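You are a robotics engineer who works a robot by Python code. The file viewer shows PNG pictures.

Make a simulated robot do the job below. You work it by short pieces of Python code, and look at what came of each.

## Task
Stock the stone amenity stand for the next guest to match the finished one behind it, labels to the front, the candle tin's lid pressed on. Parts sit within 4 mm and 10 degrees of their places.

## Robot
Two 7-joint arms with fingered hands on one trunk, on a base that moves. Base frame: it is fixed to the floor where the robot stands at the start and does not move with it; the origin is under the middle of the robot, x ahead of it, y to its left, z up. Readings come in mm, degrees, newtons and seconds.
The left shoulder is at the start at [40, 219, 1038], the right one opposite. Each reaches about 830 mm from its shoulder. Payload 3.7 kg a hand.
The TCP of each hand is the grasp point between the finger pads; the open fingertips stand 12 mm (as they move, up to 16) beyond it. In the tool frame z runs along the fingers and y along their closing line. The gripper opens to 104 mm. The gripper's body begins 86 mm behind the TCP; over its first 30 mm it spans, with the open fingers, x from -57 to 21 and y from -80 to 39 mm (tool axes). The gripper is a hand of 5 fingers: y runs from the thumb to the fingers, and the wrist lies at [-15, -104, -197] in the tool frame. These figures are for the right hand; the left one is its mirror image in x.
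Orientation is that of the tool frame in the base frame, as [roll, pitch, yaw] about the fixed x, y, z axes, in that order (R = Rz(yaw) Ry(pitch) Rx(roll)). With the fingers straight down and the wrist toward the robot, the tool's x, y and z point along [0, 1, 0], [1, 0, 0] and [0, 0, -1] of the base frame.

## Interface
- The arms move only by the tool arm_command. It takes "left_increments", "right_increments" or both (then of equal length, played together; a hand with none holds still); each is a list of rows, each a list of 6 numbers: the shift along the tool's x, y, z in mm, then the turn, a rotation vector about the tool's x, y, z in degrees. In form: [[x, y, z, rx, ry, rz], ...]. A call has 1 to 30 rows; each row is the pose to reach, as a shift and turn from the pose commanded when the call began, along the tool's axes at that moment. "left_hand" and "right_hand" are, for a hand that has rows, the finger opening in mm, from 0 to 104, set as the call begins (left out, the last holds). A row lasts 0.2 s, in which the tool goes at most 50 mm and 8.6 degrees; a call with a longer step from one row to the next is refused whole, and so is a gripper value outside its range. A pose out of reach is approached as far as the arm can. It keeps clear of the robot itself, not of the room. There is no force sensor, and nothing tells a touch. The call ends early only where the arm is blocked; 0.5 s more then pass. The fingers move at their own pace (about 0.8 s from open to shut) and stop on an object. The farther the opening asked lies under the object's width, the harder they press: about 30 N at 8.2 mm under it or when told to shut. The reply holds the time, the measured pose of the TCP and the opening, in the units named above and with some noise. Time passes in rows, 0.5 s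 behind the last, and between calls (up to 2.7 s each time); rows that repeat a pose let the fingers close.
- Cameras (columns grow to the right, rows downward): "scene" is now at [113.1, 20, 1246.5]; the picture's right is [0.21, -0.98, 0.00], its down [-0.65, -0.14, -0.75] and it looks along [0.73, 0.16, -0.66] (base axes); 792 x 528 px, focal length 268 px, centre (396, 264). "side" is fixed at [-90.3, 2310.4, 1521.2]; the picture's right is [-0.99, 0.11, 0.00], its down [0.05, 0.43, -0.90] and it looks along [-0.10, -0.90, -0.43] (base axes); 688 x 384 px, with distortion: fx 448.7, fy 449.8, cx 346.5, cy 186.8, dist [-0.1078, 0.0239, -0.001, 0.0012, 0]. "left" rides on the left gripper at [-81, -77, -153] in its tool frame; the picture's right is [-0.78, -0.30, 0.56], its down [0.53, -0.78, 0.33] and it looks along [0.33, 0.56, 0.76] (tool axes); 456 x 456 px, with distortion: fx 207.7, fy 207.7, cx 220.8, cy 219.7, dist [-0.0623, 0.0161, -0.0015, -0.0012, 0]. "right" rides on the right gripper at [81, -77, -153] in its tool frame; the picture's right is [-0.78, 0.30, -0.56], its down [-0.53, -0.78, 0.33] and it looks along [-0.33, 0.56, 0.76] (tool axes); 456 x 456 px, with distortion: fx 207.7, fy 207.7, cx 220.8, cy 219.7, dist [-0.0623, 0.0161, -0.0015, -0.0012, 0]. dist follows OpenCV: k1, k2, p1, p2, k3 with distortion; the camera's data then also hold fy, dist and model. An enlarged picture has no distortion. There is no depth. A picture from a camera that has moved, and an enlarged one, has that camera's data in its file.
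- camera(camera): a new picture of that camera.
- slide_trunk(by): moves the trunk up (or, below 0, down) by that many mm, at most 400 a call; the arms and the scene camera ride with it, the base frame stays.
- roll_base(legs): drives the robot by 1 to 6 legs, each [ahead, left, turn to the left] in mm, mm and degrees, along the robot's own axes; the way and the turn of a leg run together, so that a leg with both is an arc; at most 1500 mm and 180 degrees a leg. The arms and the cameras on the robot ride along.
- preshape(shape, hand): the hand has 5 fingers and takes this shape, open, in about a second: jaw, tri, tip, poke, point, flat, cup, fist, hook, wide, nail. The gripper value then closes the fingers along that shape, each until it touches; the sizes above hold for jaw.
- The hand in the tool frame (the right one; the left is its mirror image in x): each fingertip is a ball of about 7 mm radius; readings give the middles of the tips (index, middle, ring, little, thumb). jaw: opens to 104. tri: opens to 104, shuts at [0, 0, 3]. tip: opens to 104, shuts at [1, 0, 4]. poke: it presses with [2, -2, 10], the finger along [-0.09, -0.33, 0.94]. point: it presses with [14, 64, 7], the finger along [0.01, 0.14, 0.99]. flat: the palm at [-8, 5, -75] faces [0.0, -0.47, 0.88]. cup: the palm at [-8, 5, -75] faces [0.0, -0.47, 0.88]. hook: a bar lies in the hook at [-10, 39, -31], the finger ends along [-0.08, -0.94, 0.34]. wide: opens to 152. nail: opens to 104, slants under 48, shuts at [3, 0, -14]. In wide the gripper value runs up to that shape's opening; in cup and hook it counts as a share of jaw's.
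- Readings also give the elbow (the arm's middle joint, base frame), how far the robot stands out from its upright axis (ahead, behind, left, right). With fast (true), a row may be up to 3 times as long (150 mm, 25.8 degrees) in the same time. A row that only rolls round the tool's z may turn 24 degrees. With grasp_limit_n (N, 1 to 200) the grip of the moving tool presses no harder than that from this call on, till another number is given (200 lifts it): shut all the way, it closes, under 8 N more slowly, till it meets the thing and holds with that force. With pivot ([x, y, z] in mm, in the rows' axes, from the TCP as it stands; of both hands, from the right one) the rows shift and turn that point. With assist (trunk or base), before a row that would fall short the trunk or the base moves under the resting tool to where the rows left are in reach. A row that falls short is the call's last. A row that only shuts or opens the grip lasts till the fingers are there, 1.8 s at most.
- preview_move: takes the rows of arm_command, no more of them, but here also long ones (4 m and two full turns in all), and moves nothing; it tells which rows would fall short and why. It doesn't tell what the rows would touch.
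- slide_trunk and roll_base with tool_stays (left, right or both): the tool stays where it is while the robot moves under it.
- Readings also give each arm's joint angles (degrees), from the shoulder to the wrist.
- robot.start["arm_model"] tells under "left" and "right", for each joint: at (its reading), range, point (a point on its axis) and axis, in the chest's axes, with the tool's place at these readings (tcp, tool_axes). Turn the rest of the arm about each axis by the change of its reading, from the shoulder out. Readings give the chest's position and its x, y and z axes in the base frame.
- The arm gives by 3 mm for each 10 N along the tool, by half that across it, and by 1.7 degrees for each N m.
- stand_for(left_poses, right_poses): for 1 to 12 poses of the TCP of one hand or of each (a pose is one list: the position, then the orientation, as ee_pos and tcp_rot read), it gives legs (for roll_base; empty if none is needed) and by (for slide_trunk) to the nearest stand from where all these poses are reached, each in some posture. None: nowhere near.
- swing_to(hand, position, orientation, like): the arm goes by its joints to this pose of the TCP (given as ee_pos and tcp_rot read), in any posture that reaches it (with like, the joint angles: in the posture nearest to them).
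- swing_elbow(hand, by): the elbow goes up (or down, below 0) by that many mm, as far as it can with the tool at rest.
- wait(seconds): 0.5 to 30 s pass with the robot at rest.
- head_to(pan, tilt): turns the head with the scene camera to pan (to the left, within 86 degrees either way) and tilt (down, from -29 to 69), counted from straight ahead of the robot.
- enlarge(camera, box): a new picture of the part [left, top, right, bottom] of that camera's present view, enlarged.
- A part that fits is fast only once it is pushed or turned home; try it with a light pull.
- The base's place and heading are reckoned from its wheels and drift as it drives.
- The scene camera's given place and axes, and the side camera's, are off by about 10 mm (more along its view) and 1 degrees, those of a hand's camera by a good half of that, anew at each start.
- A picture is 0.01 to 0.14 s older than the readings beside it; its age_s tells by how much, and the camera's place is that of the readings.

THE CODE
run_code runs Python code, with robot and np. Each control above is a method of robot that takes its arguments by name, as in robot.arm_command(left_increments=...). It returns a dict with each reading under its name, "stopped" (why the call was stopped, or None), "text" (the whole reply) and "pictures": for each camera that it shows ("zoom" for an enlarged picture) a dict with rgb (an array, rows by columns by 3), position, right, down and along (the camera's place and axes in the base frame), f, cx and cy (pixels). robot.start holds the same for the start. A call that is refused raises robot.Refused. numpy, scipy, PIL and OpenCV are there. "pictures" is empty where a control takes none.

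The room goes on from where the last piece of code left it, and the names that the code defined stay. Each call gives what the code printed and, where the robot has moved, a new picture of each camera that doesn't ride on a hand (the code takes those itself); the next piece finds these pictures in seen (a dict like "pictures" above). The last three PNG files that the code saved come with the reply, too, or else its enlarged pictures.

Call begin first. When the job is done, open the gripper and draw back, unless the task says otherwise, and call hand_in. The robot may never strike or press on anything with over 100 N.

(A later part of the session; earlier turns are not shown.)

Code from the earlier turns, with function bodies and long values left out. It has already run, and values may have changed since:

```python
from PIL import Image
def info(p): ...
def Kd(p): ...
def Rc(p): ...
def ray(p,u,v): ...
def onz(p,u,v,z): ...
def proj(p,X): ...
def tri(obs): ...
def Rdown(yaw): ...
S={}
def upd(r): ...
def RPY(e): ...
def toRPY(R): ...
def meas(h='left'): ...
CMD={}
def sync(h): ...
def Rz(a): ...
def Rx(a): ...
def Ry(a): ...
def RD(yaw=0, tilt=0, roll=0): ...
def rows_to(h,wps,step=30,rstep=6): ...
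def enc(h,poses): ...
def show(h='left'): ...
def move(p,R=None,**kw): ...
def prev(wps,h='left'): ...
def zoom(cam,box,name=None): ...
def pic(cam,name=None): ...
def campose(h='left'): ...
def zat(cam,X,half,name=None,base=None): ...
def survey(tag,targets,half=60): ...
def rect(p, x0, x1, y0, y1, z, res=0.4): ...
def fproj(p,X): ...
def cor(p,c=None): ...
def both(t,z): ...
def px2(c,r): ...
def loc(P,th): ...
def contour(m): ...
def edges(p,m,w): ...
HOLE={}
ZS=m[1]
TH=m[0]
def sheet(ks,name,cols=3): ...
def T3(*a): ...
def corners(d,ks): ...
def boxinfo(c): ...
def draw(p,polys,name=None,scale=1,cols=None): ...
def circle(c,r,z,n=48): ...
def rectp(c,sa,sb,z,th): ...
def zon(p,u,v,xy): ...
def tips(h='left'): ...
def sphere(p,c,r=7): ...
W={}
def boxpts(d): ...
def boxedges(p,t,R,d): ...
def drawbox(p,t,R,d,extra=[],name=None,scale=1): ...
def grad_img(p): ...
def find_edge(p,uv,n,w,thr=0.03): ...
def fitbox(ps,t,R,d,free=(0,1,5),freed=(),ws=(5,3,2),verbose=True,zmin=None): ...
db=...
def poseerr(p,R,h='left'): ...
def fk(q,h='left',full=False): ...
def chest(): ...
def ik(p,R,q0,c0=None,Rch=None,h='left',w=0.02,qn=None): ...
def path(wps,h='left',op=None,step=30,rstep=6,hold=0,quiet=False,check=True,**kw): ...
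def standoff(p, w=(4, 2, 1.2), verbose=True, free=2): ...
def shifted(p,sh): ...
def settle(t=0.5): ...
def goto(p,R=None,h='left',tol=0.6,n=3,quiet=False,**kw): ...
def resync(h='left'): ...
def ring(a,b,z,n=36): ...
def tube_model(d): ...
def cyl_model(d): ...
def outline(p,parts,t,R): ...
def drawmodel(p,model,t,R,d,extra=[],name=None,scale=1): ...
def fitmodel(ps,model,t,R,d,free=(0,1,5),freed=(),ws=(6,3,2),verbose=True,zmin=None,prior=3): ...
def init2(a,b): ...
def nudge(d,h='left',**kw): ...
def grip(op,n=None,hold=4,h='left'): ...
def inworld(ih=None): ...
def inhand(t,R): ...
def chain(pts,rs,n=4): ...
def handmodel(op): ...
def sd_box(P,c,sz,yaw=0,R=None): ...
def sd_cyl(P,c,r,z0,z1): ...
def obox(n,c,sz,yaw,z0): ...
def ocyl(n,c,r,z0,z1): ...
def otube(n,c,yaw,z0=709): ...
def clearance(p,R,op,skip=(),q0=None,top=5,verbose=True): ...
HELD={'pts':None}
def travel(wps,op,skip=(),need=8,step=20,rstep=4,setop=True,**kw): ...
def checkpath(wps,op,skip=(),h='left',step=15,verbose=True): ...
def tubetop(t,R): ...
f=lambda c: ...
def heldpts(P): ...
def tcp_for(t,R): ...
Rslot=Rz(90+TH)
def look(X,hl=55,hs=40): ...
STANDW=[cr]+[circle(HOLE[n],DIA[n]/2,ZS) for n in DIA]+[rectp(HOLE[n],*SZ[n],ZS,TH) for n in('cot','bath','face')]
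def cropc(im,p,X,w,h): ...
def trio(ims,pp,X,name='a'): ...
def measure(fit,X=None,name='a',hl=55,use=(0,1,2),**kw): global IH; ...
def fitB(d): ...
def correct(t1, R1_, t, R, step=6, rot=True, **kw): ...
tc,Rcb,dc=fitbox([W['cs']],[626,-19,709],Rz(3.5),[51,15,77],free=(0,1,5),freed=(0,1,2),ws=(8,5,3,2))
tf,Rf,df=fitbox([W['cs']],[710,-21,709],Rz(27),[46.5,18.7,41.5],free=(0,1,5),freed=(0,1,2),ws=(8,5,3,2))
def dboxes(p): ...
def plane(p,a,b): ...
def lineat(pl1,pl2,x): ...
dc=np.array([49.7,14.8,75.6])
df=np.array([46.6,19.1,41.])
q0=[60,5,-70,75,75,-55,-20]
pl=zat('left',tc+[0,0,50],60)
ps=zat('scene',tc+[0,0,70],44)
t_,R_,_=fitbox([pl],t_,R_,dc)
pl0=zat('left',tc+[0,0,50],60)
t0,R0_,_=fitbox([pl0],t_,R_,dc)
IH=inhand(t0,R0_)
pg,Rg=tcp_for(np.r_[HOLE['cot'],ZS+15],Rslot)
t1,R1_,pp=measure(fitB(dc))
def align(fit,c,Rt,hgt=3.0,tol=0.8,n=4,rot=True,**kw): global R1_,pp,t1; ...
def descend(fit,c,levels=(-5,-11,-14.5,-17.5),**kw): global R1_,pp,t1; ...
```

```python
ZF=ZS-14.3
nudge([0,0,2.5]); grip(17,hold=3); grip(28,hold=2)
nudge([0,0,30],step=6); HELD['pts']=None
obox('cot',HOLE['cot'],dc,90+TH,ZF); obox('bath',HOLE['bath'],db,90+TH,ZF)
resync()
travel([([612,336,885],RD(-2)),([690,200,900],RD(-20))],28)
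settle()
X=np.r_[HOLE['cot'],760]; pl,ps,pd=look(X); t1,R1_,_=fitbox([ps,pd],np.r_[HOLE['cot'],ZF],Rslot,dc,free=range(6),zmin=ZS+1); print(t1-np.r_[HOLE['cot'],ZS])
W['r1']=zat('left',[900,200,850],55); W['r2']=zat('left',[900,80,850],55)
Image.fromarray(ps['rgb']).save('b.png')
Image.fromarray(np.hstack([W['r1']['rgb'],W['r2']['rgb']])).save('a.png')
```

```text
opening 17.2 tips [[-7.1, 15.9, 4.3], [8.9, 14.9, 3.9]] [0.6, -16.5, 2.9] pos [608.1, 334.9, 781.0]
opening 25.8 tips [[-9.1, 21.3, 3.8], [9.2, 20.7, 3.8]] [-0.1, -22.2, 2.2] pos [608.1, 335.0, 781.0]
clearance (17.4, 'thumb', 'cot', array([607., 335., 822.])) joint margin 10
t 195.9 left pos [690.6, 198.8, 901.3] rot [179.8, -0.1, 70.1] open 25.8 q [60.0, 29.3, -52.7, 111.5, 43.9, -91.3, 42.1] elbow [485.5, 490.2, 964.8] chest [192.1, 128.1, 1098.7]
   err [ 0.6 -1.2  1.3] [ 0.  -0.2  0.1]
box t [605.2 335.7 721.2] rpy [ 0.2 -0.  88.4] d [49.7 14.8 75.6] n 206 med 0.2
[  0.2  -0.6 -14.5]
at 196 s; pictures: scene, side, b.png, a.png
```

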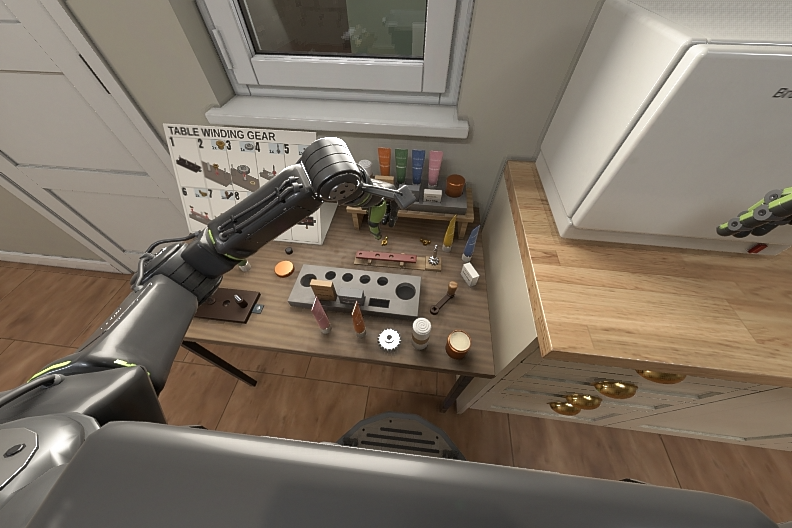

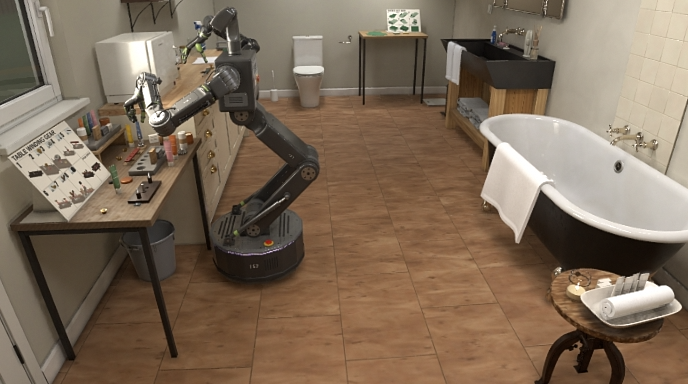

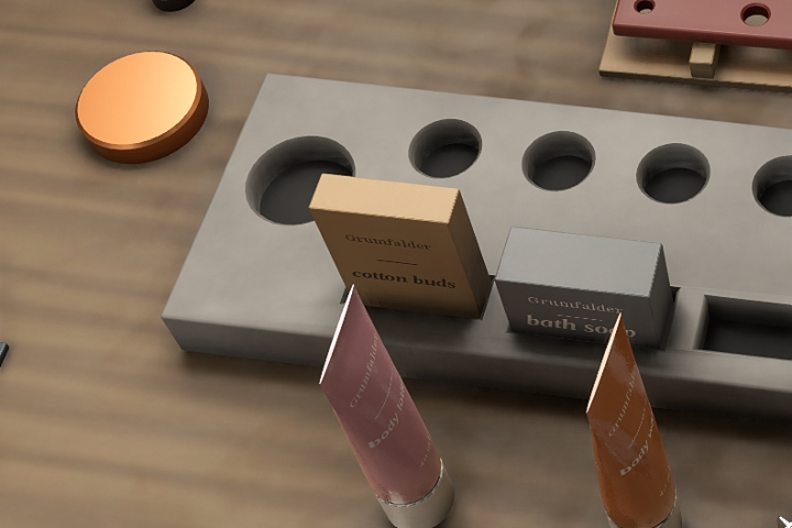

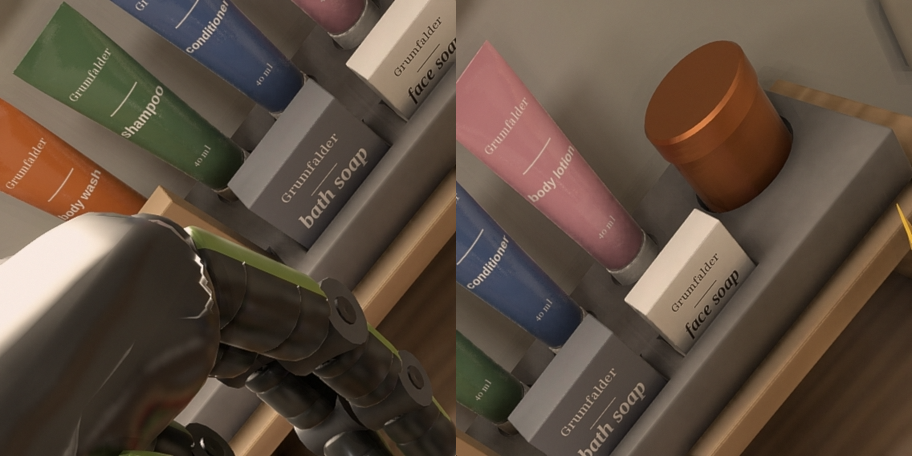

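```python
upd(robot.slide_trunk(by=40)); resync(); resync('right')
Rg=RD(-62.6,0,12); ux=Rz(27.4)[:,0]
pgf=np.r_[tf[:2],745]-3*ux
clearance(pgf,Rg,32,skip=('face',),q0=q0,top=4)
clearance(np.r_[HOLE['face']-[0,3],757],RD(-1.9,0,12),30,skip=('face',),q0=[38,33,-55,125,20,-92,62],top=4)
travel([([690,40,890],Rg),(pgf+[-8,-4,90],Rg),(pgf+[0,0,35],Rg)],32)
goto(pgf+[0,0,30],Rg,n=1)
pl=zat('left',tf+[0,0,25],50); t_,R_,_=fitbox([pl],tf,Rf,df)
ps=zat('scene',tf+[10,0,70],44)
Image.fromarray(np.hstack([drawbox(pl,t_,R_,df),drawbox(ps,tf,Rf,df)[36:-36]])).save('a.png'); pd=zoom('side',[100,95,215,159],'b')
```

```text
[709. -23. 745.] q [ 56.  -2. -77.  66.  39. -51.   3.] ikerr 0.0 margin 21 | [(12.1, 'little', 'blue'), (21.8, 'palm', 'counter'), (22.2, 'index', 'table'), (23.3, 'index', 'counter')]
[601. 202. 757.] q [  37.   24.  -70.  115.    4. -100.   63.] ikerr 0.0 margin 15 | [(7.2, 'index', 'stand'), (10.1, 'thumb', 'stand'), (11.0, 'middle', 'stand'), (24.4, 'middle', 'bath')]
clearance (12.4, 'index', 'counter', array([701., -27., 835.])) joint margin 22
t 202.5 left pos [706.6, -23.5, 782.7] rot [179.7, -11.8, 27.6] open 30.8 q [57.5, -1.2, -73.4, 70.4, 39.9, -56.6, 3.4] elbow [504.5, 320.4, 972.1] chest [192.0, 127.0, 1140.4]
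   err [-1.9 -0.8  2.7] [-0.3  0.   0.1]
t 203.5 left pos [708.1, -23.0, 775.9] rot [179.9, -11.6, 27.0] open 30.8 q [57.0, -1.2, -73.6, 69.6, 40.3, -55.6, 2.3] elbow [500.8, 320.5, 973.7] chest [192.0, 127.1, 1140.4]
   left to go [ 0.4  0.3 -0.9] [0.27, -0.31, 0.42] iters 1 off [ 0.7  1.3 -1.6]
box t [710.9 -20.5 709. ] rpy [ 0.   0.  27.8] d [46.6 19.1 41. ] n 93 med 0.06
at 204 s; pictures: scene, side, a.png, b.png
```

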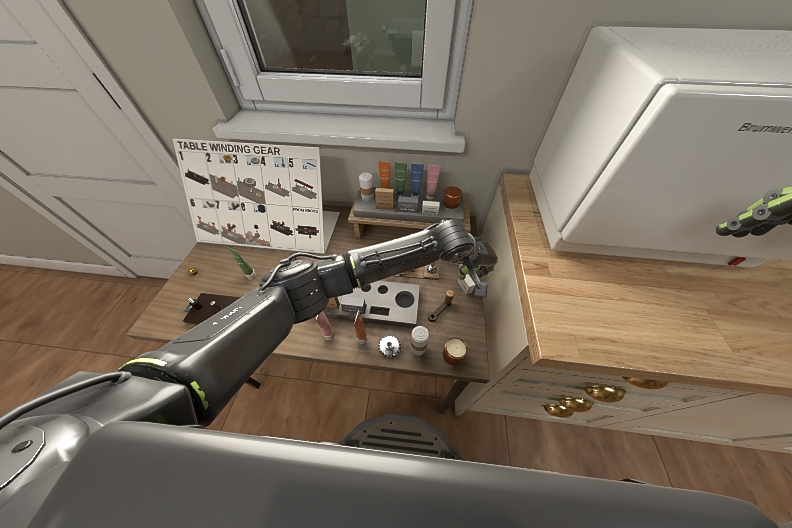

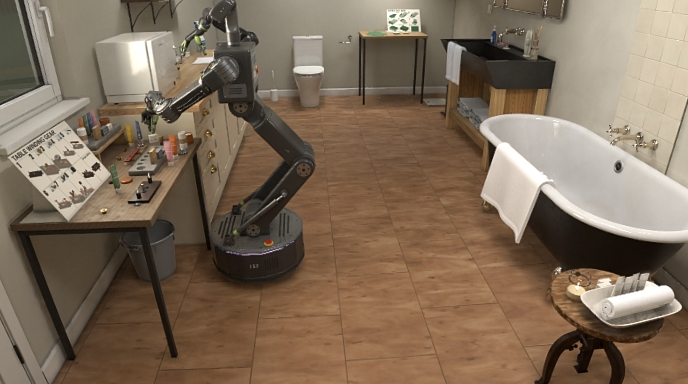

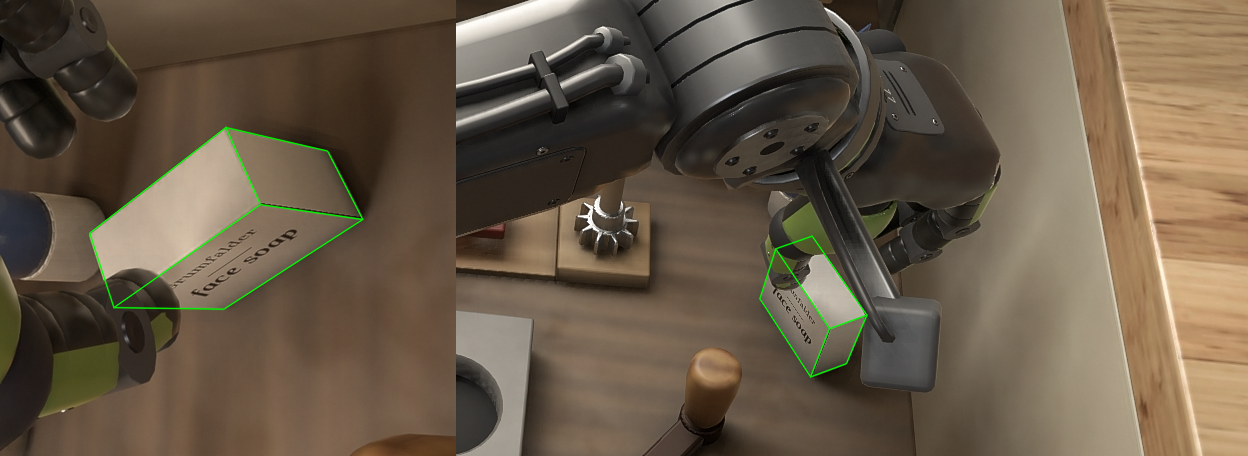

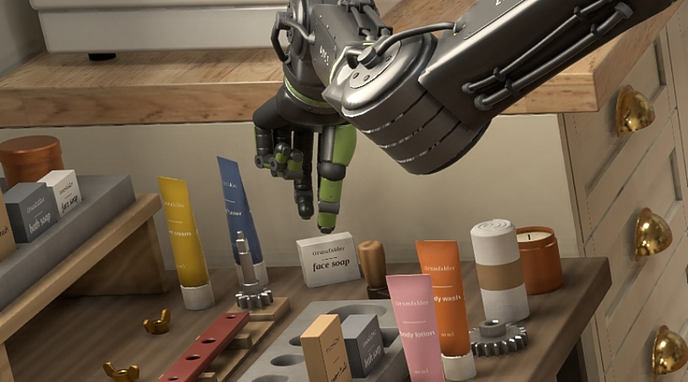

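```python
yw=toRPY(R_)[2]; Rg=RD(yw-90,0,12)
goto(np.r_[t_[:2],745]-3*ux,Rg,step=5,n=2)
pl=zat('left',tf+[0,0,25],55); t_,R_,_=fitbox([pl],t_,R_,df); ih=inhand(t_,R_); print('in hand',ih[0])
pd=zoom('side',[100,95,215,159],'b')
if abs(ih[0][1])>0.8: nudge(meas()[1][:,1]*ih[0][1])
grip(22,12,hold=1); grip(0,12,hold=4)
pl0=zat('left',tf+[0,0,25],55); t0,R0_,_=fitbox([pl0],t_,R_,df); IH=inhand(t0,R0_); print('in hand',IH[0])
heldpts(boxpts(df))
nudge([-2,0,25],step=7)
pg,Rg=tcp_for(np.r_[HOLE['face'],ZS+15],Rslot)
travel([([695,-10,850],None),([680,70,865],RD(-50,0,12)),([640,190,850],RD(-15,0,12)),(pg+[5,0,35],Rg),(pg,Rg)],18,skip=('face',),setop=False,need=5)
t1,R1_,pp=measure(fitB(df)); print('off',t1-np.r_[HOLE['face'],ZS])
trio([drawbox(p,t1,R1_,df,STANDW) for p in pp],pp,t1)
```

```text
t 206.3 left pos [708.4, -22.0, 745.8] rot [180.0, -11.9, 27.9] open 30.8 q [56.7, -1.5, -78.1, 66.2, 39.9, -50.8, 4.8] elbow [500.7, 319.4, 968.5] chest [192.0, 127.1, 1139.9]
   left to go [-0.2  0.1 -0.8] [0.05, -0.09, -0.14] iters 2 off [ 0.1  1.  -2.4]
box t [709.8 -20.6 709. ] rpy [ 0.   0.  27.9] d [46.6 19.1 41. ] n 98 med 0.11
in hand [-5.7 -0.6 36.4]
opening 22.5 tips [[-8.9, 18.5, 4.5], [9.0, 17.8, 4.0]] [-0.9, -18.3, 2.3] pos [708.4, -22.1, 745.8]
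opening 14.7 tips [[-9.2, 14.9, 3.3], [9.0, 13.8, 4.4]] [-0.3, -15.3, 3.3] pos [708.4, -22.1, 745.8]
box t [710.6 -21.2 709. ] rpy [ 0.   0.  29.6] d [46.6 19.1 41. ] n 93 med 0.07
in hand [-5.3  0.2 36.5]
clearance (12.8, 'held', 'bath', array([602., 202., 799.])) joint margin 9
t 215.9 left pos [600.9, 201.7, 787.8] rot [-179.9, -12.2, 86.4] open 14.7 q [45.9, 26.2, -75.4, 118.8, 12.5, -102.5, 67.5] elbow [445.8, 469.3, 937.6] chest [192.4, 128.0, 1138.7]
   err [ 0.4 -1.6  2.7] [ 0.   0.3 -0.1]
left stand shift [0.48, 0.11, 0.66] n 81 med 0.2
box t [600.1 204.7 753.2] rpy [ 0.1 -0.3 88.1] d [46.6 19.1 41. ] n 80 med 0.06
box t [601.7 204.5 751. ] rpy [ 0.1 -0.3 88.1] d [46.6 19.1 41. ] n 34 med 0.32
box t [600.5 204.2 754.6] rpy [ 0.1 -0.3 88.1] d [46.6 19.1 41. ] n 84 med 0.26
box t [599.6 203.9 754.6] rpy [ 1.4 -0.2 87. ] d [46.6 19.1 41. ] n 179 med 0.23
off [-1.2 -0.9 19. ]
at 216 s; pictures: scene, side, b.png, a.png
```

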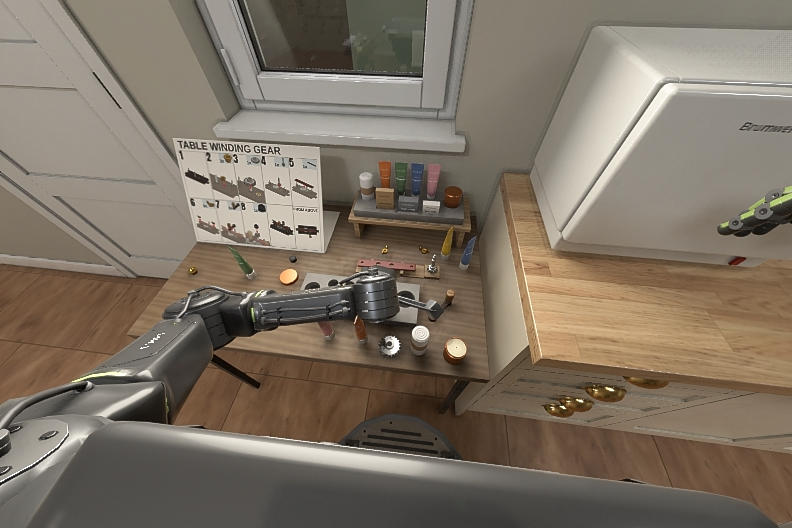

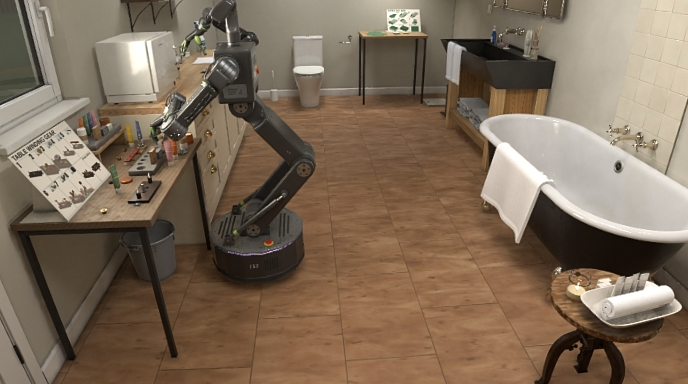

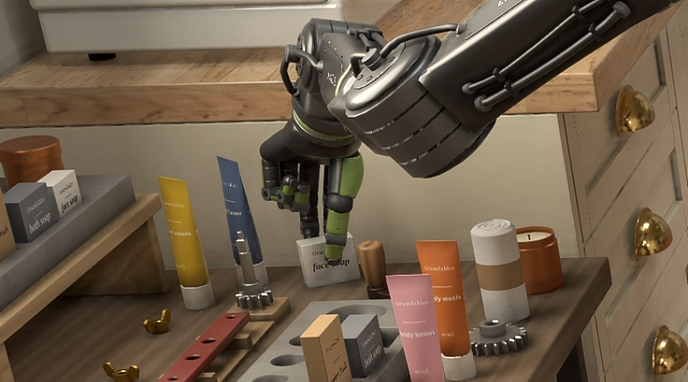

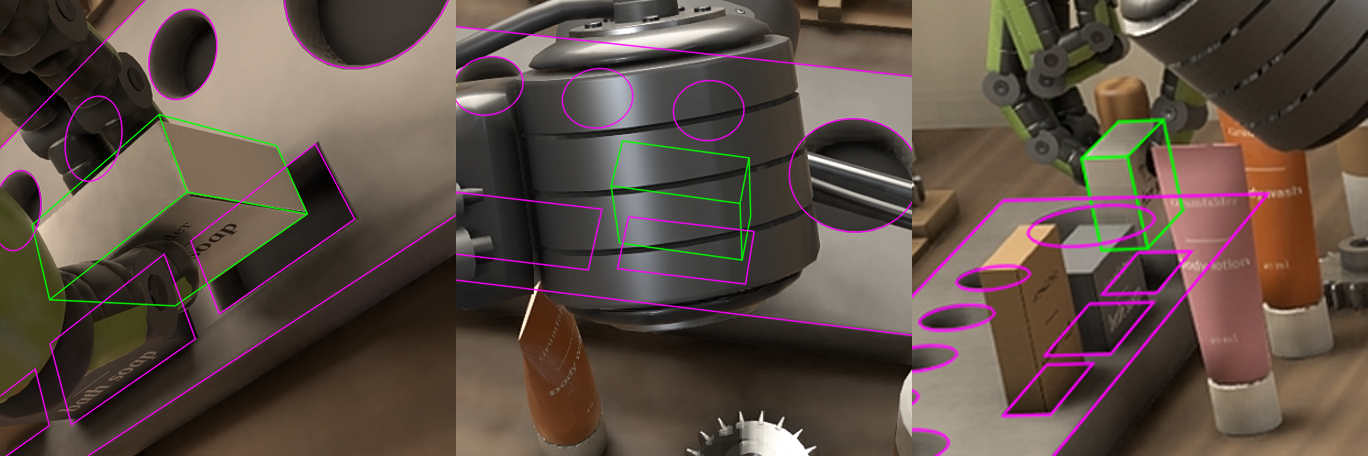

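```python
t1,R1_,pp=measure(fitB(df),use=(0,2),verbose=False); print(t1-np.r_[HOLE['face'],ZS],toRPY(R1_))
if align(fitB(df),HOLE['face'],Rslot,use=(0,2)): dep=descend(fitB(df),HOLE['face'],levels=(-5,-11,-14.8),use=(0,2))
trio([drawbox(p,t1,R1_,df,STANDW) for p in pp],pp,t1); show()
```

```text
left stand shift [0.32, -0.08, 0.94] n 81 med 0.23
[-1.3 -1.  18.9] [ 2.1  0.7 86.6]
left stand shift [1.77, 0.23, 0.06] n 74 med 0.32
  hover off [-2.  -0.2  0.9] rpy [ 1.3  0.5 88.7]
left stand shift [0.39, 0.03, 1.52] n 69 med 0.18
  hover off [ 2.2 -0.1  3.1] rpy [-0.7  0.5 87.9]
left stand shift [1.82, -1.08, -0.15] n 68 med 0.26
  hover off [0.3 1.  2.2] rpy [-1.1 -0.6 88.8]
left stand shift [2.03, -0.4, 0.92] n 74 med 0.2
  hover off [-0.2 -0.9  3.7] rpy [-0.2  0.6 87.7]
t 219.3 left pos [600.0, 203.2, 773.0] rot [177.9, -12.4, 88.2] open 14.5 q [44.8, 26.0, -78.2, 117.6, 8.3, -101.5, 70.5] elbow [443.0, 467.7, 931.8] chest [192.4, 128.0, 1138.9]
at 219 s; pictures: scene, side, a.png
```

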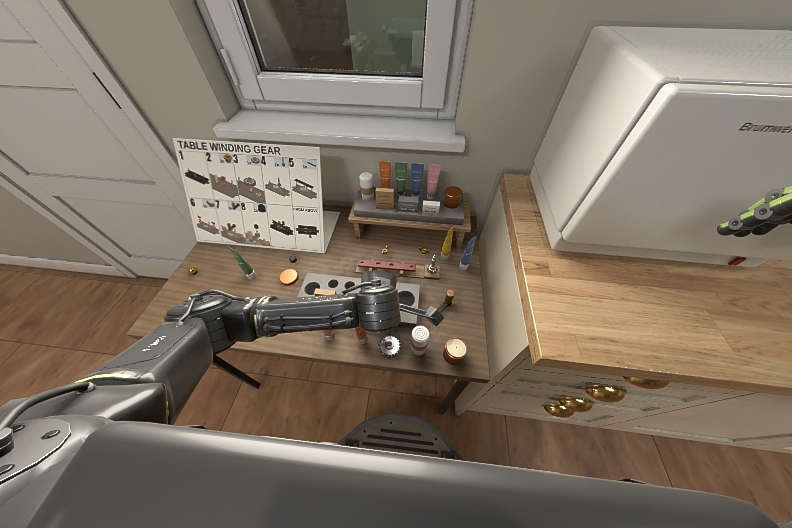

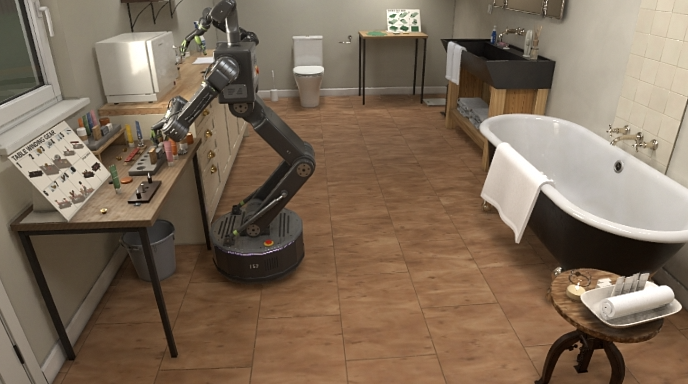

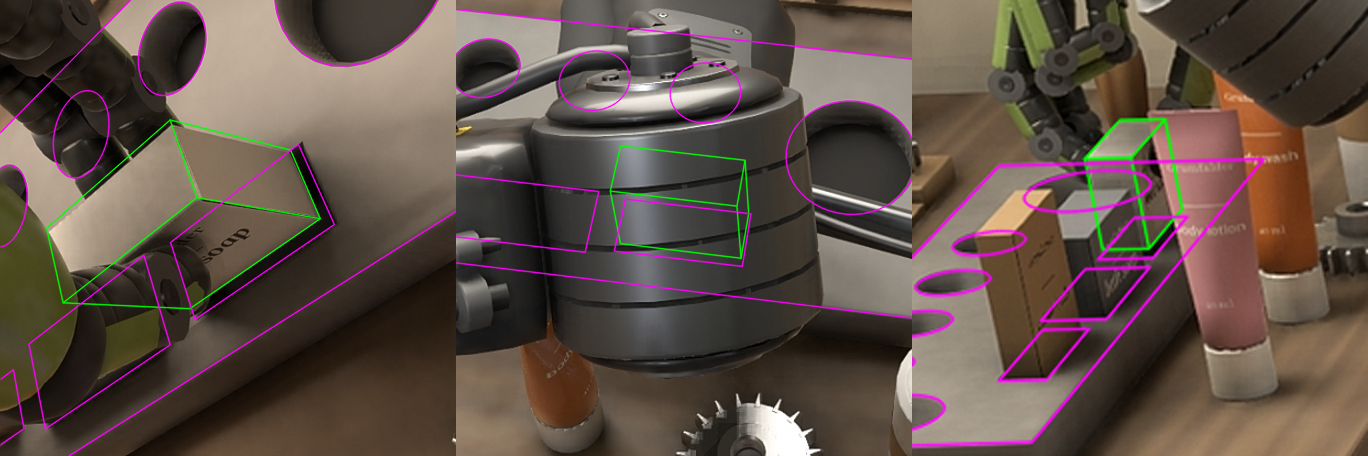

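```python
dep=descend(fitB(df),HOLE['face'],levels=(-3.5,-10,-14.8),use=(0,2))
trio([drawbox(p,t1,R1_,df,STANDW) for p in pp],pp,t1); show()
```

```text
left stand shift [0.85, -1.82, 1.37] n 53 med 0.2
  aim -3.5 off [-0.5  0.1 -3.4] rpy [-0.4  1.1 87.9] tcp z 766.2 cmd 764.9 in hand [-6.9 -0.4 33.3] open 14.4
left stand shift [4.74, 1.99, -3.91] n 39 med 0.43
  aim -10 off [  0.   -1.1 -10.2] rpy [-0.   1.2 87.6] tcp z 758.6 cmd 758.4 in hand [-7.4  0.2 32.3] open 14.4
left stand shift [1.14, -0.1, 1.03] n 53 med 0.25
  aim -14.8 off [  0.9  -1.  -13.3] rpy [-1.1  0.2 87. ] tcp z 754.5 cmd 753.7 in hand [-6.8 -0.5 31.4] open 14.4
t 222.4 left pos [601.0, 203.5, 754.5] rot [177.8, -12.5, 88.3] open 14.4 q [43.3, 26.3, -79.0, 115.5, 6.6, -98.8, 71.0] elbow [438.0, 471.4, 925.7] chest [192.2, 127.8, 1138.9]
at 222 s; pictures: scene, side, a.png
```

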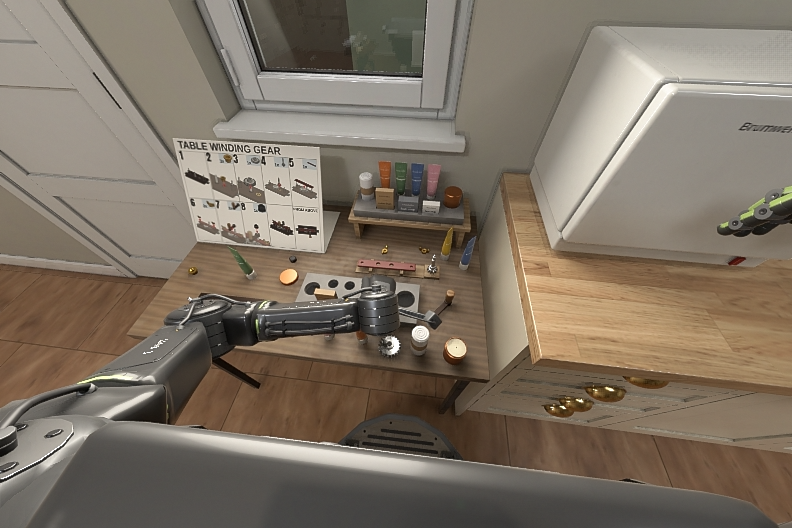

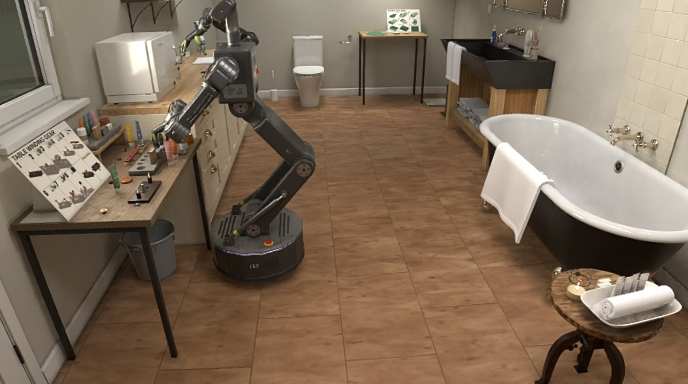

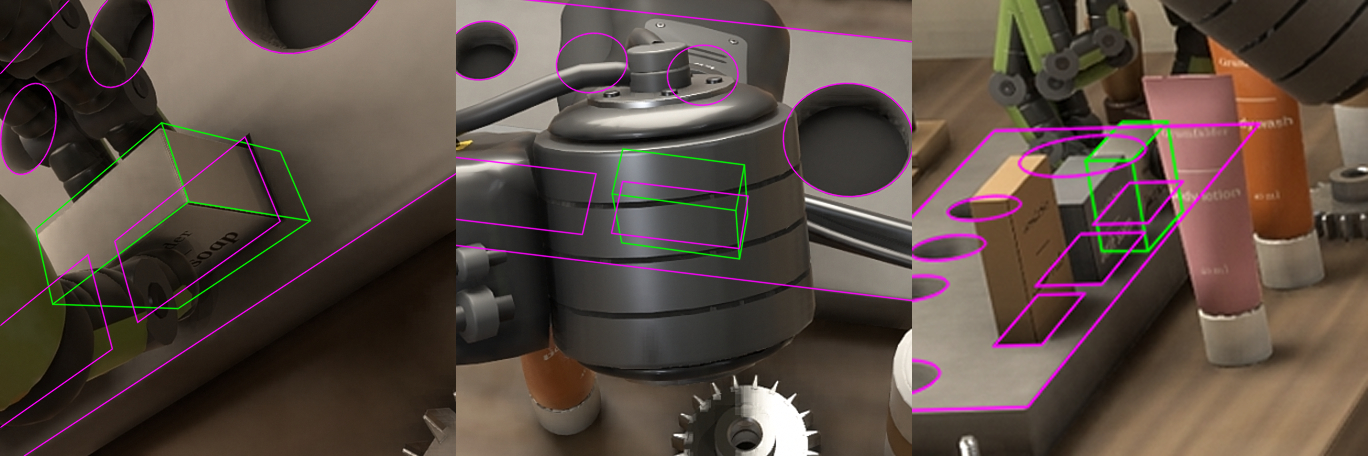

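```python
grip(21,hold=3); grip(32,hold=2)
nudge([0,0,30],step=6); HELD['pts']=None
obox('face',HOLE['face'],df,90+TH,ZF)
resync()
travel([([610,200,850],RD(-5,0,8)),([600,130,880],RD(-45))],32)
settle()
X=np.r_[HOLE['face'],750]; pl,ps,pd=look(X); t1,R1_,_=fitbox([shifted(pl,standoff(pl)),ps],np.r_[HOLE['face'],ZF],Rslot,df,free=range(6),zmin=ZS+1); print(t1-np.r_[HOLE['face'],ZS])
W['t1']=zat('left',[514,19,740],40); W['ts']=zat('scene',[514,19,740],22); W['td']=zat('side',[514,19,740],22); W['w1']=zat('left',[523,101,760],50)
Image.fromarray(ps['rgb']).save('b.png')
Image.fromarray(np.hstack([W['t1']['rgb'],W['ts']['rgb'][36:-36,170:626],W['w1']['rgb']])).save('a.png'); Image.fromarray(W['td']['rgb']).save('c.png')
```

```text
opening 20.5 tips [[-8.6, 17.0, 4.2], [7.0, 17.9, 4.1]] [0.0, -18.5, 3.2] pos [600.3, 204.3, 754.0]
opening 31.9 tips [[-8.5, 22.3, 3.8], [8.9, 23.8, 3.6]] [0.7, -24.0, 2.4] pos [600.2, 204.2, 754.0]
clearance (25.5, 'thumb', 'face', array([603., 203., 797.])) joint margin 10
t 229.6 left pos [599.4, 130.5, 878.5] rot [179.9, -0.3, 45.1] open 31.9 q [55.3, 29.4, -64.4, 121.0, 45.3, -79.5, 34.0] elbow [468.8, 487.1, 985.0] chest [192.0, 127.1, 1138.6]
   err [-0.6  0.5 -1.5] [ 0.1 -0.3  0.1]
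left stand shift [1.87, -0.29, 0.0] n 87 med 0.11
box t [600.5 205.1 719.9] rpy [ 2.1  0.5 87.9] d [46.6 19.1 41. ] n 132 med 0.09
[ -0.3   0.4 -15.8]
at 230 s; pictures: scene, side, b.png, a.png, c.png
```

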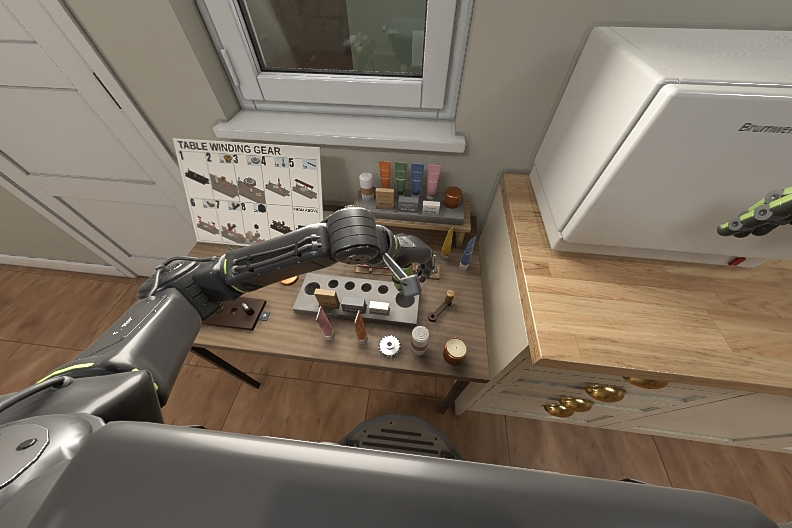

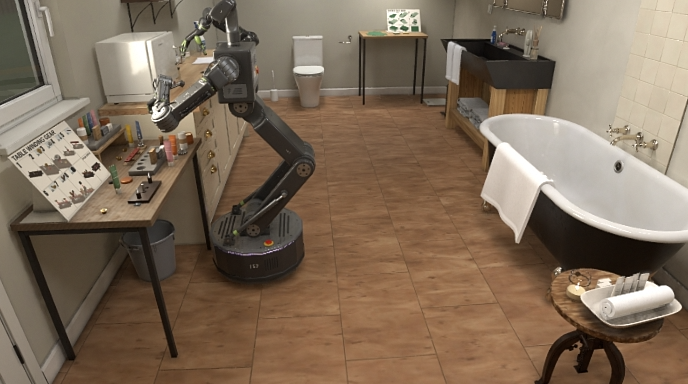

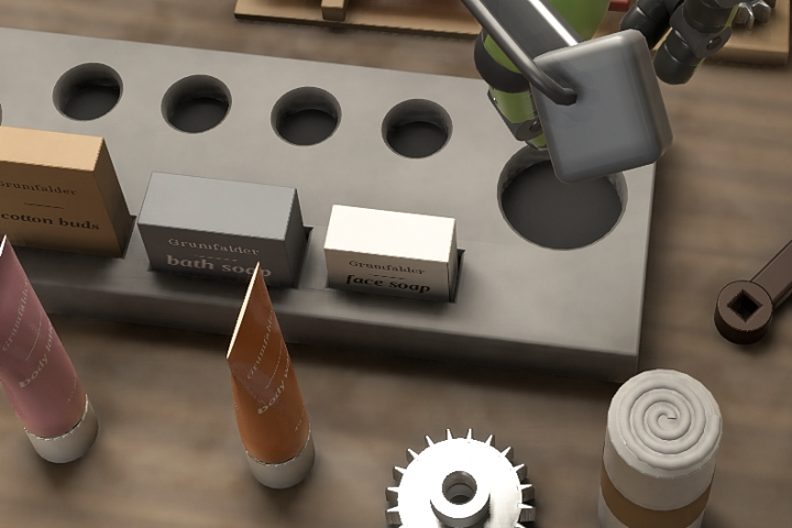

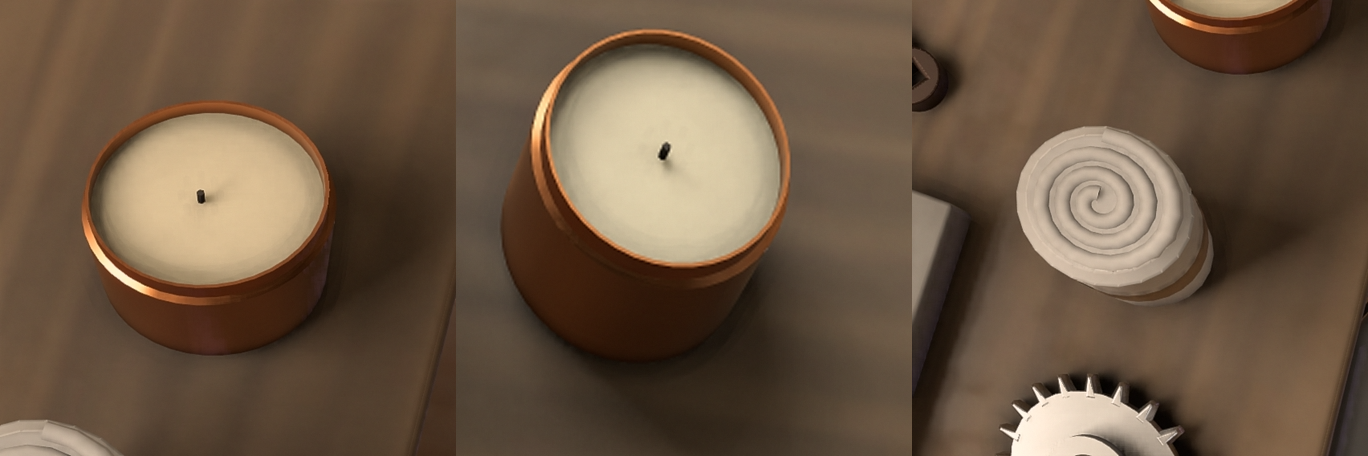

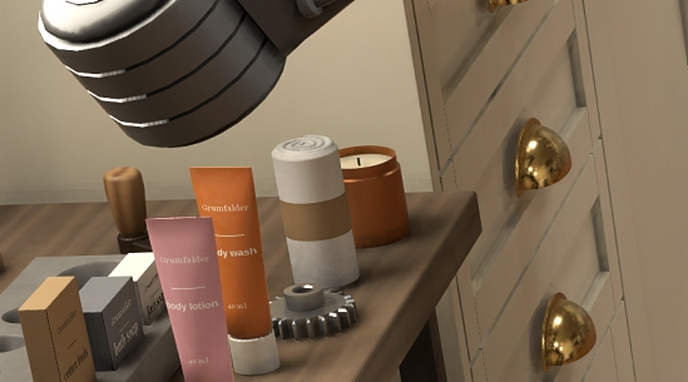

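```python
def tin_model(d):
    r,hb,rn,H=d
    return [(np.vstack([ring(r-.8,r-.8,0,48),ring(r,r,.8,48),ring(r,r,hb,48),ring(rn,rn,H,48)]),'sil',(-1,H+1)),(ring(rn,rn,H,48),'front',None),(ring(r,r,hb,48),'front',None)]
def towel_model(d):
    r,H=d[:2]; return [(np.vstack([ring(r-1.5,r-1.5,0),ring(r,r,2),ring(r,r,H-3),ring(r-1.5,r-1.5,H)]),'sil',(-1,H+1))]
def lid_model(d):
    r,H,ch=d; return [(np.vstack([ring(r,r,0,48),ring(r,r,H-ch,48),ring(r-ch,r-ch,H,48)]),'sil',(-1,H+1)),(ring(r-ch,r-ch,H,48),'front',None)]
I3=np.eye(3)
tN,_,dN=fitmodel([W['ts']],tin_model,[514.3,19.3,709],I3,[24,47,22.7,54],free=(0,1),freed=(0,1,2,3),ws=(14,8,4,3))
fitmodel([W['t1']],tin_model,tN,I3,dN,free=(0,1),freed=(0,1,2,3),ws=(8,4,3,2))
fitmodel([W['td']],tin_model,tN,I3,dN,free=(0,2),ws=(3,2))
W['ws']=zat('scene',[523,101,760],30)
tW,_,dW=fitmodel([W['ws']],towel_model,[522.7,101.3,709],I3,[19.3,91],free=(0,1),freed=(0,1),ws=(10,6,3,2))
fitmodel([W['w1'],W['ws'],W['td']],towel_model,tW,I3,dW,free=(0,1),freed=(0,1),ws=(6,3,2))
W['ls']=zat('scene',[688,478,715],22); W['ld']=zat('side',[688,478,715],22)
tL,_,dL=fitmodel([W['ls'],W['ld']],lid_model,[686,478,709],I3,[25,11,1.5],free=(0,1),freed=(0,1,2),ws=(14,8,4,2))
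r1=np.hstack([drawmodel(W['t1'],tin_model,tN,I3,dN),drawmodel(W['ts'],tin_model,tN,I3,dN)[36:-36,170:626],drawmodel(W['ws'],towel_model,tW,I3,dW)[36:-36,170:626]])
Image.fromarray(r1).save('a.png')
Image.fromarray(np.hstack([drawmodel(W['ls'],lid_model,tL,I3,dL)[73:-73,170:626],drawmodel(W['ld'],lid_model,tL,I3,dL)])).save('b.png')
W['rt']=zat('scene',[920,30,860],22,'c')
```

```text
fit t [514.3  18.  709. ] rpy [0. 0. 0.] d [24.  44.4 22.6 52.3] n 131 med 0.05
fit t [513.   19.1 709. ] rpy [0. 0. 0.] d [23.6 43.5 22.1 53.5] n 126 med 0.1
fit t [514.8  18.  709.3] rpy [0. 0. 0.] d [24.  44.4 22.6 52.3] n 84 med 0.45
fit t [523.2 100.9 709. ] rpy [0. 0. 0.] d [19.  87.7] n 106 med 0.07
fit t [523. 101. 709.] rpy [0. 0. 0.] d [19.  88.5] n 279 med 0.21
fit t [691.7 481.2 709. ] rpy [0. 0. 0.] d [25.3 10.6 -0.4] n 129 med 0.13
at 230 s; pictures: a.png, b.png, c.png
```

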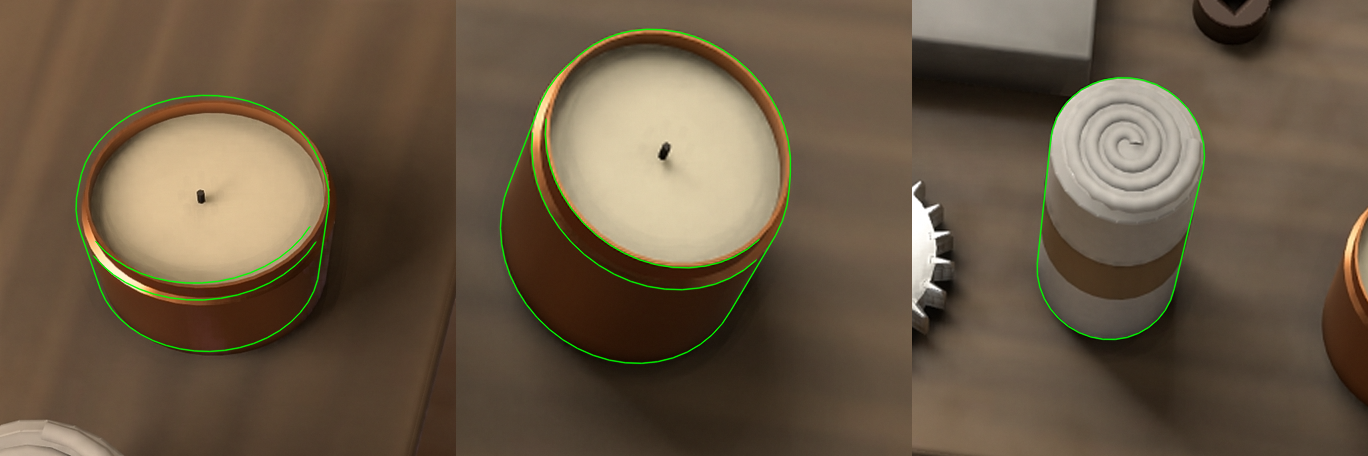

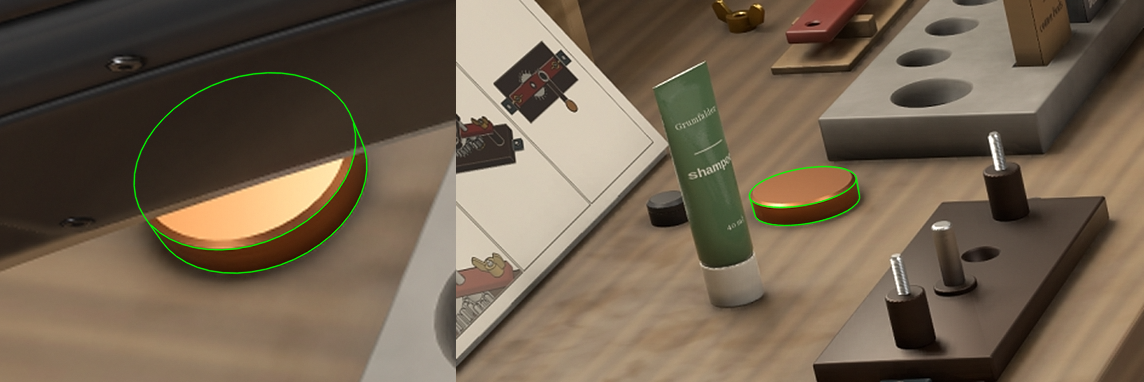

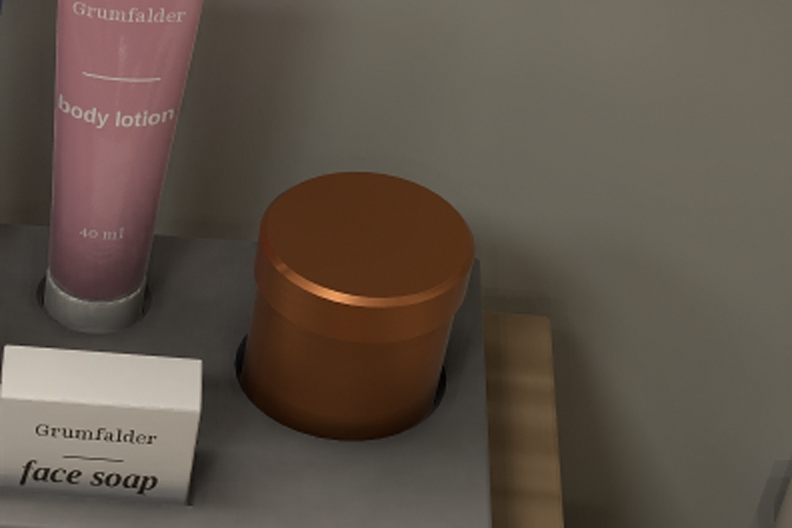

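```python
dW=np.array([19.,88.]); dN=np.array([24,44.4,22.5,52.5])
ocyl('towel',tW,19,709,797); ocyl('tin',tN,24,709,762)
def fitM(model,d):
    def f(ps,t,R,free=(0,1),**kw):
        fr=[i for i in free if i!=5] if model is not tube_model else list(free)
        return fitmodel(ps,model,t,R,d,free=fr,**kw)
    return f
Rg=RD(-25)
clearance(np.r_[tW[:2],785],Rg,54,skip=('towel',))
travel([([540,105,870],Rg),(np.r_[tW[:2],825],Rg)],54)
settle()
pl=zat('left',tW+[0,0,55],55); t_,R_,_=fitmodel([pl],towel_model,tW,I3,dW,free=(0,1))
goto(np.r_[t_[:2],785],Rg,step=6,n=2)
pl=zat('left',tW+[0,0,55],65); ps=zat('scene',tW+[0,0,70],44); t_,R_,_=fitmodel([pl],towel_model,t_,I3,dW,free=(0,1)); print('in hand',inhand(t_,R_)[0])
Image.fromarray(np.hstack([drawmodel(pl,towel_model,t_,R_,dW),drawmodel(ps,towel_model,tW,I3,dW)[36:-36]])).save('a.png')
```

```text
[523. 101. 785.] q [ 38.  21. -76. 125.  11. -91.  60.] ikerr 0.0 margin 19 | [(41.9, 'middle', 'stand'), (42.1, 'index', 'tin'), (51.4, 'index', 'stand'), (57.2, 'thumb', 'gear'), (59.0, 'middle', 'tin')]
clearance (20.9, 'index', 'towel', array([523., 101., 825.])) joint margin 14
t 232.1 left pos [524.1, 101.0, 824.4] rot [179.6, -0.3, 64.9] open 52.3 q [45.6, 20.3, -77.1, 129.1, 17.8, -96.2, 63.5] elbow [450.7, 440.1, 927.7] chest [191.9, 126.7, 1139.5]
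   err [ 0.9  0.1 -0.6] [ 0.1 -0.5 -0.1]
fit t [522.8 101.1 709. ] rpy [0. 0. 0.] d [19. 88.] n 101 med 0.16
t 235.3 left pos [520.3, 101.4, 786.8] rot [179.9, -0.3, 64.8] open 52.3 q [42.6, 21.8, -80.8, 125.6, 13.2, -90.3, 64.2] elbow [443.1, 445.0, 917.8] chest [191.6, 126.3, 1137.8]
   left to go [ 2.5 -0.3 -1.8] [-0.23, 0.22, 0.2] iters 2 off [ 0.2 -0.4  1.5]
fit t [522.  102.3 709. ] rpy [0. 0. 0.] d [19. 88.] n 102 med 0.18
in hand [ 1.1  1.  77.8]
at 235 s; pictures: scene, side, a.png
```

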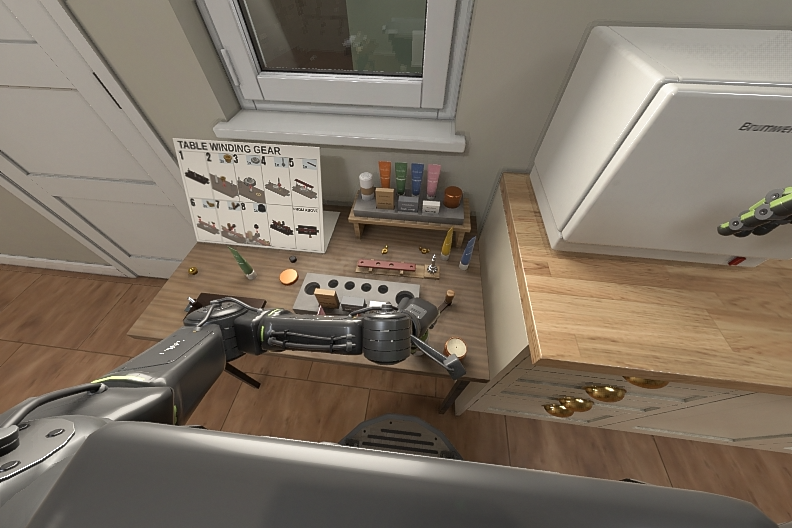

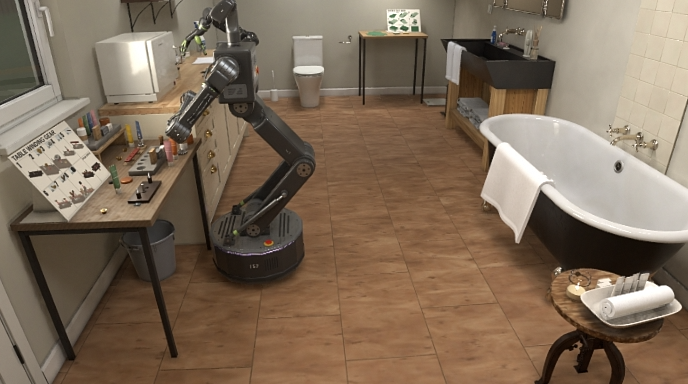

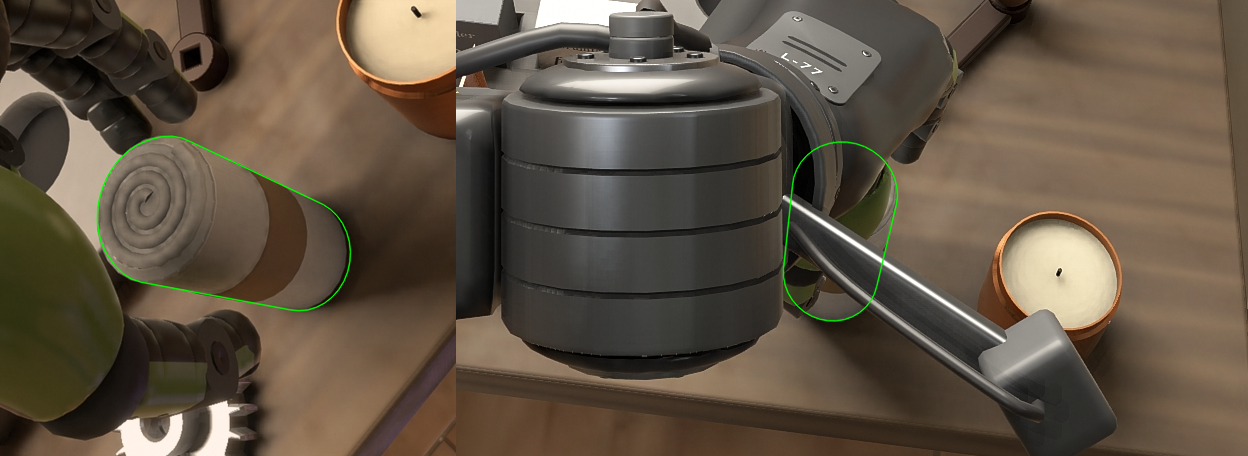

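```python
ih=inhand(t_,R_); nudge(meas()[1]@np.r_[ih[0][:2],0]+[0,0,-1.5])
grip(42,10,hold=1); grip(0,10,hold=4)
pl0=zat('left',tW+[0,0,55],65); t0,R0_,_=fitmodel([pl0],towel_model,t_,I3,dW,free=(0,1)); IH=inhand(t0,R0_); print('in hand',IH[0])
heldpts(np.vstack([ring(19,19,z,12) for z in(0,30,60)]))
nudge([0,0,20],step=7)
pg,Rg=tcp_for(np.r_[HOLE['tw'],ZS+15],I3)
travel([([525,102,890],None),([660,150,900],None),([685,380,900],None),(pg+[0,0,45],Rg),(pg,Rg)],36,skip=('towel',),setop=False,need=5)
fW=fitM(towel_model,dW)
t1,R1_,pp=measure(fW,hl=62); print('off',t1-np.r_[HOLE['tw'],ZS])
trio([drawmodel(p,towel_model,t1,R1_,dW,STANDW) for p in pp],pp,t1+[0,0,20])
```

```text
opening 42.5 tips [[-7.7, 28.6, 4.2], [7.6, 28.3, 3.6]] [-0.5, -28.7, 3.0] pos [524.9, 101.8, 783.6]
opening 30.7 tips [[-8.8, 23.7, 3.9], [8.5, 22.2, 3.1]] [-0.4, -23.4, 2.8] pos [524.9, 101.7, 783.5]
fit t [522.4 102.3 709. ] rpy [0. 0. 0.] d [19. 88.] n 81 med 0.3
in hand [-1.  -2.7 74.5]
clearance (28.6, 'held', 'gear', array([525., 101., 819.])) joint margin 9
t 247.4 left pos [650.7, 394.3, 826.0] rot [180.0, -0.4, 64.8] open 30.3 q [35.3, 65.4, -46.7, 114.4, 56.6, -55.2, 19.3] elbow [327.9, 630.2, 1031.5] chest [191.8, 129.4, 1138.7]
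   err [-0.8  0.4 -0.7] [ 0.3 -0.   0.2]
left stand shift [-0.05, -0.33, -0.11] n 70 med 0.19
fit t [648.3 394.5 751.7] rpy [0.  0.1 0. ] d [19. 88.] n 70 med 0.27
fit t [648.5 393.4 751.5] rpy [0.  0.1 0. ] d [19. 88.] n 72 med 0.44
fit t [651.  395.  752.8] rpy [0.  0.1 0. ] d [19. 88.] n 98 med 0.22
fit t [650.7 395.5 752.8] rpy [0.  0.2 0. ] d [19. 88.] n 238 med 0.25
off [ 1.9  0.6 17.1]
at 247 s; pictures: scene, side, a.png
```

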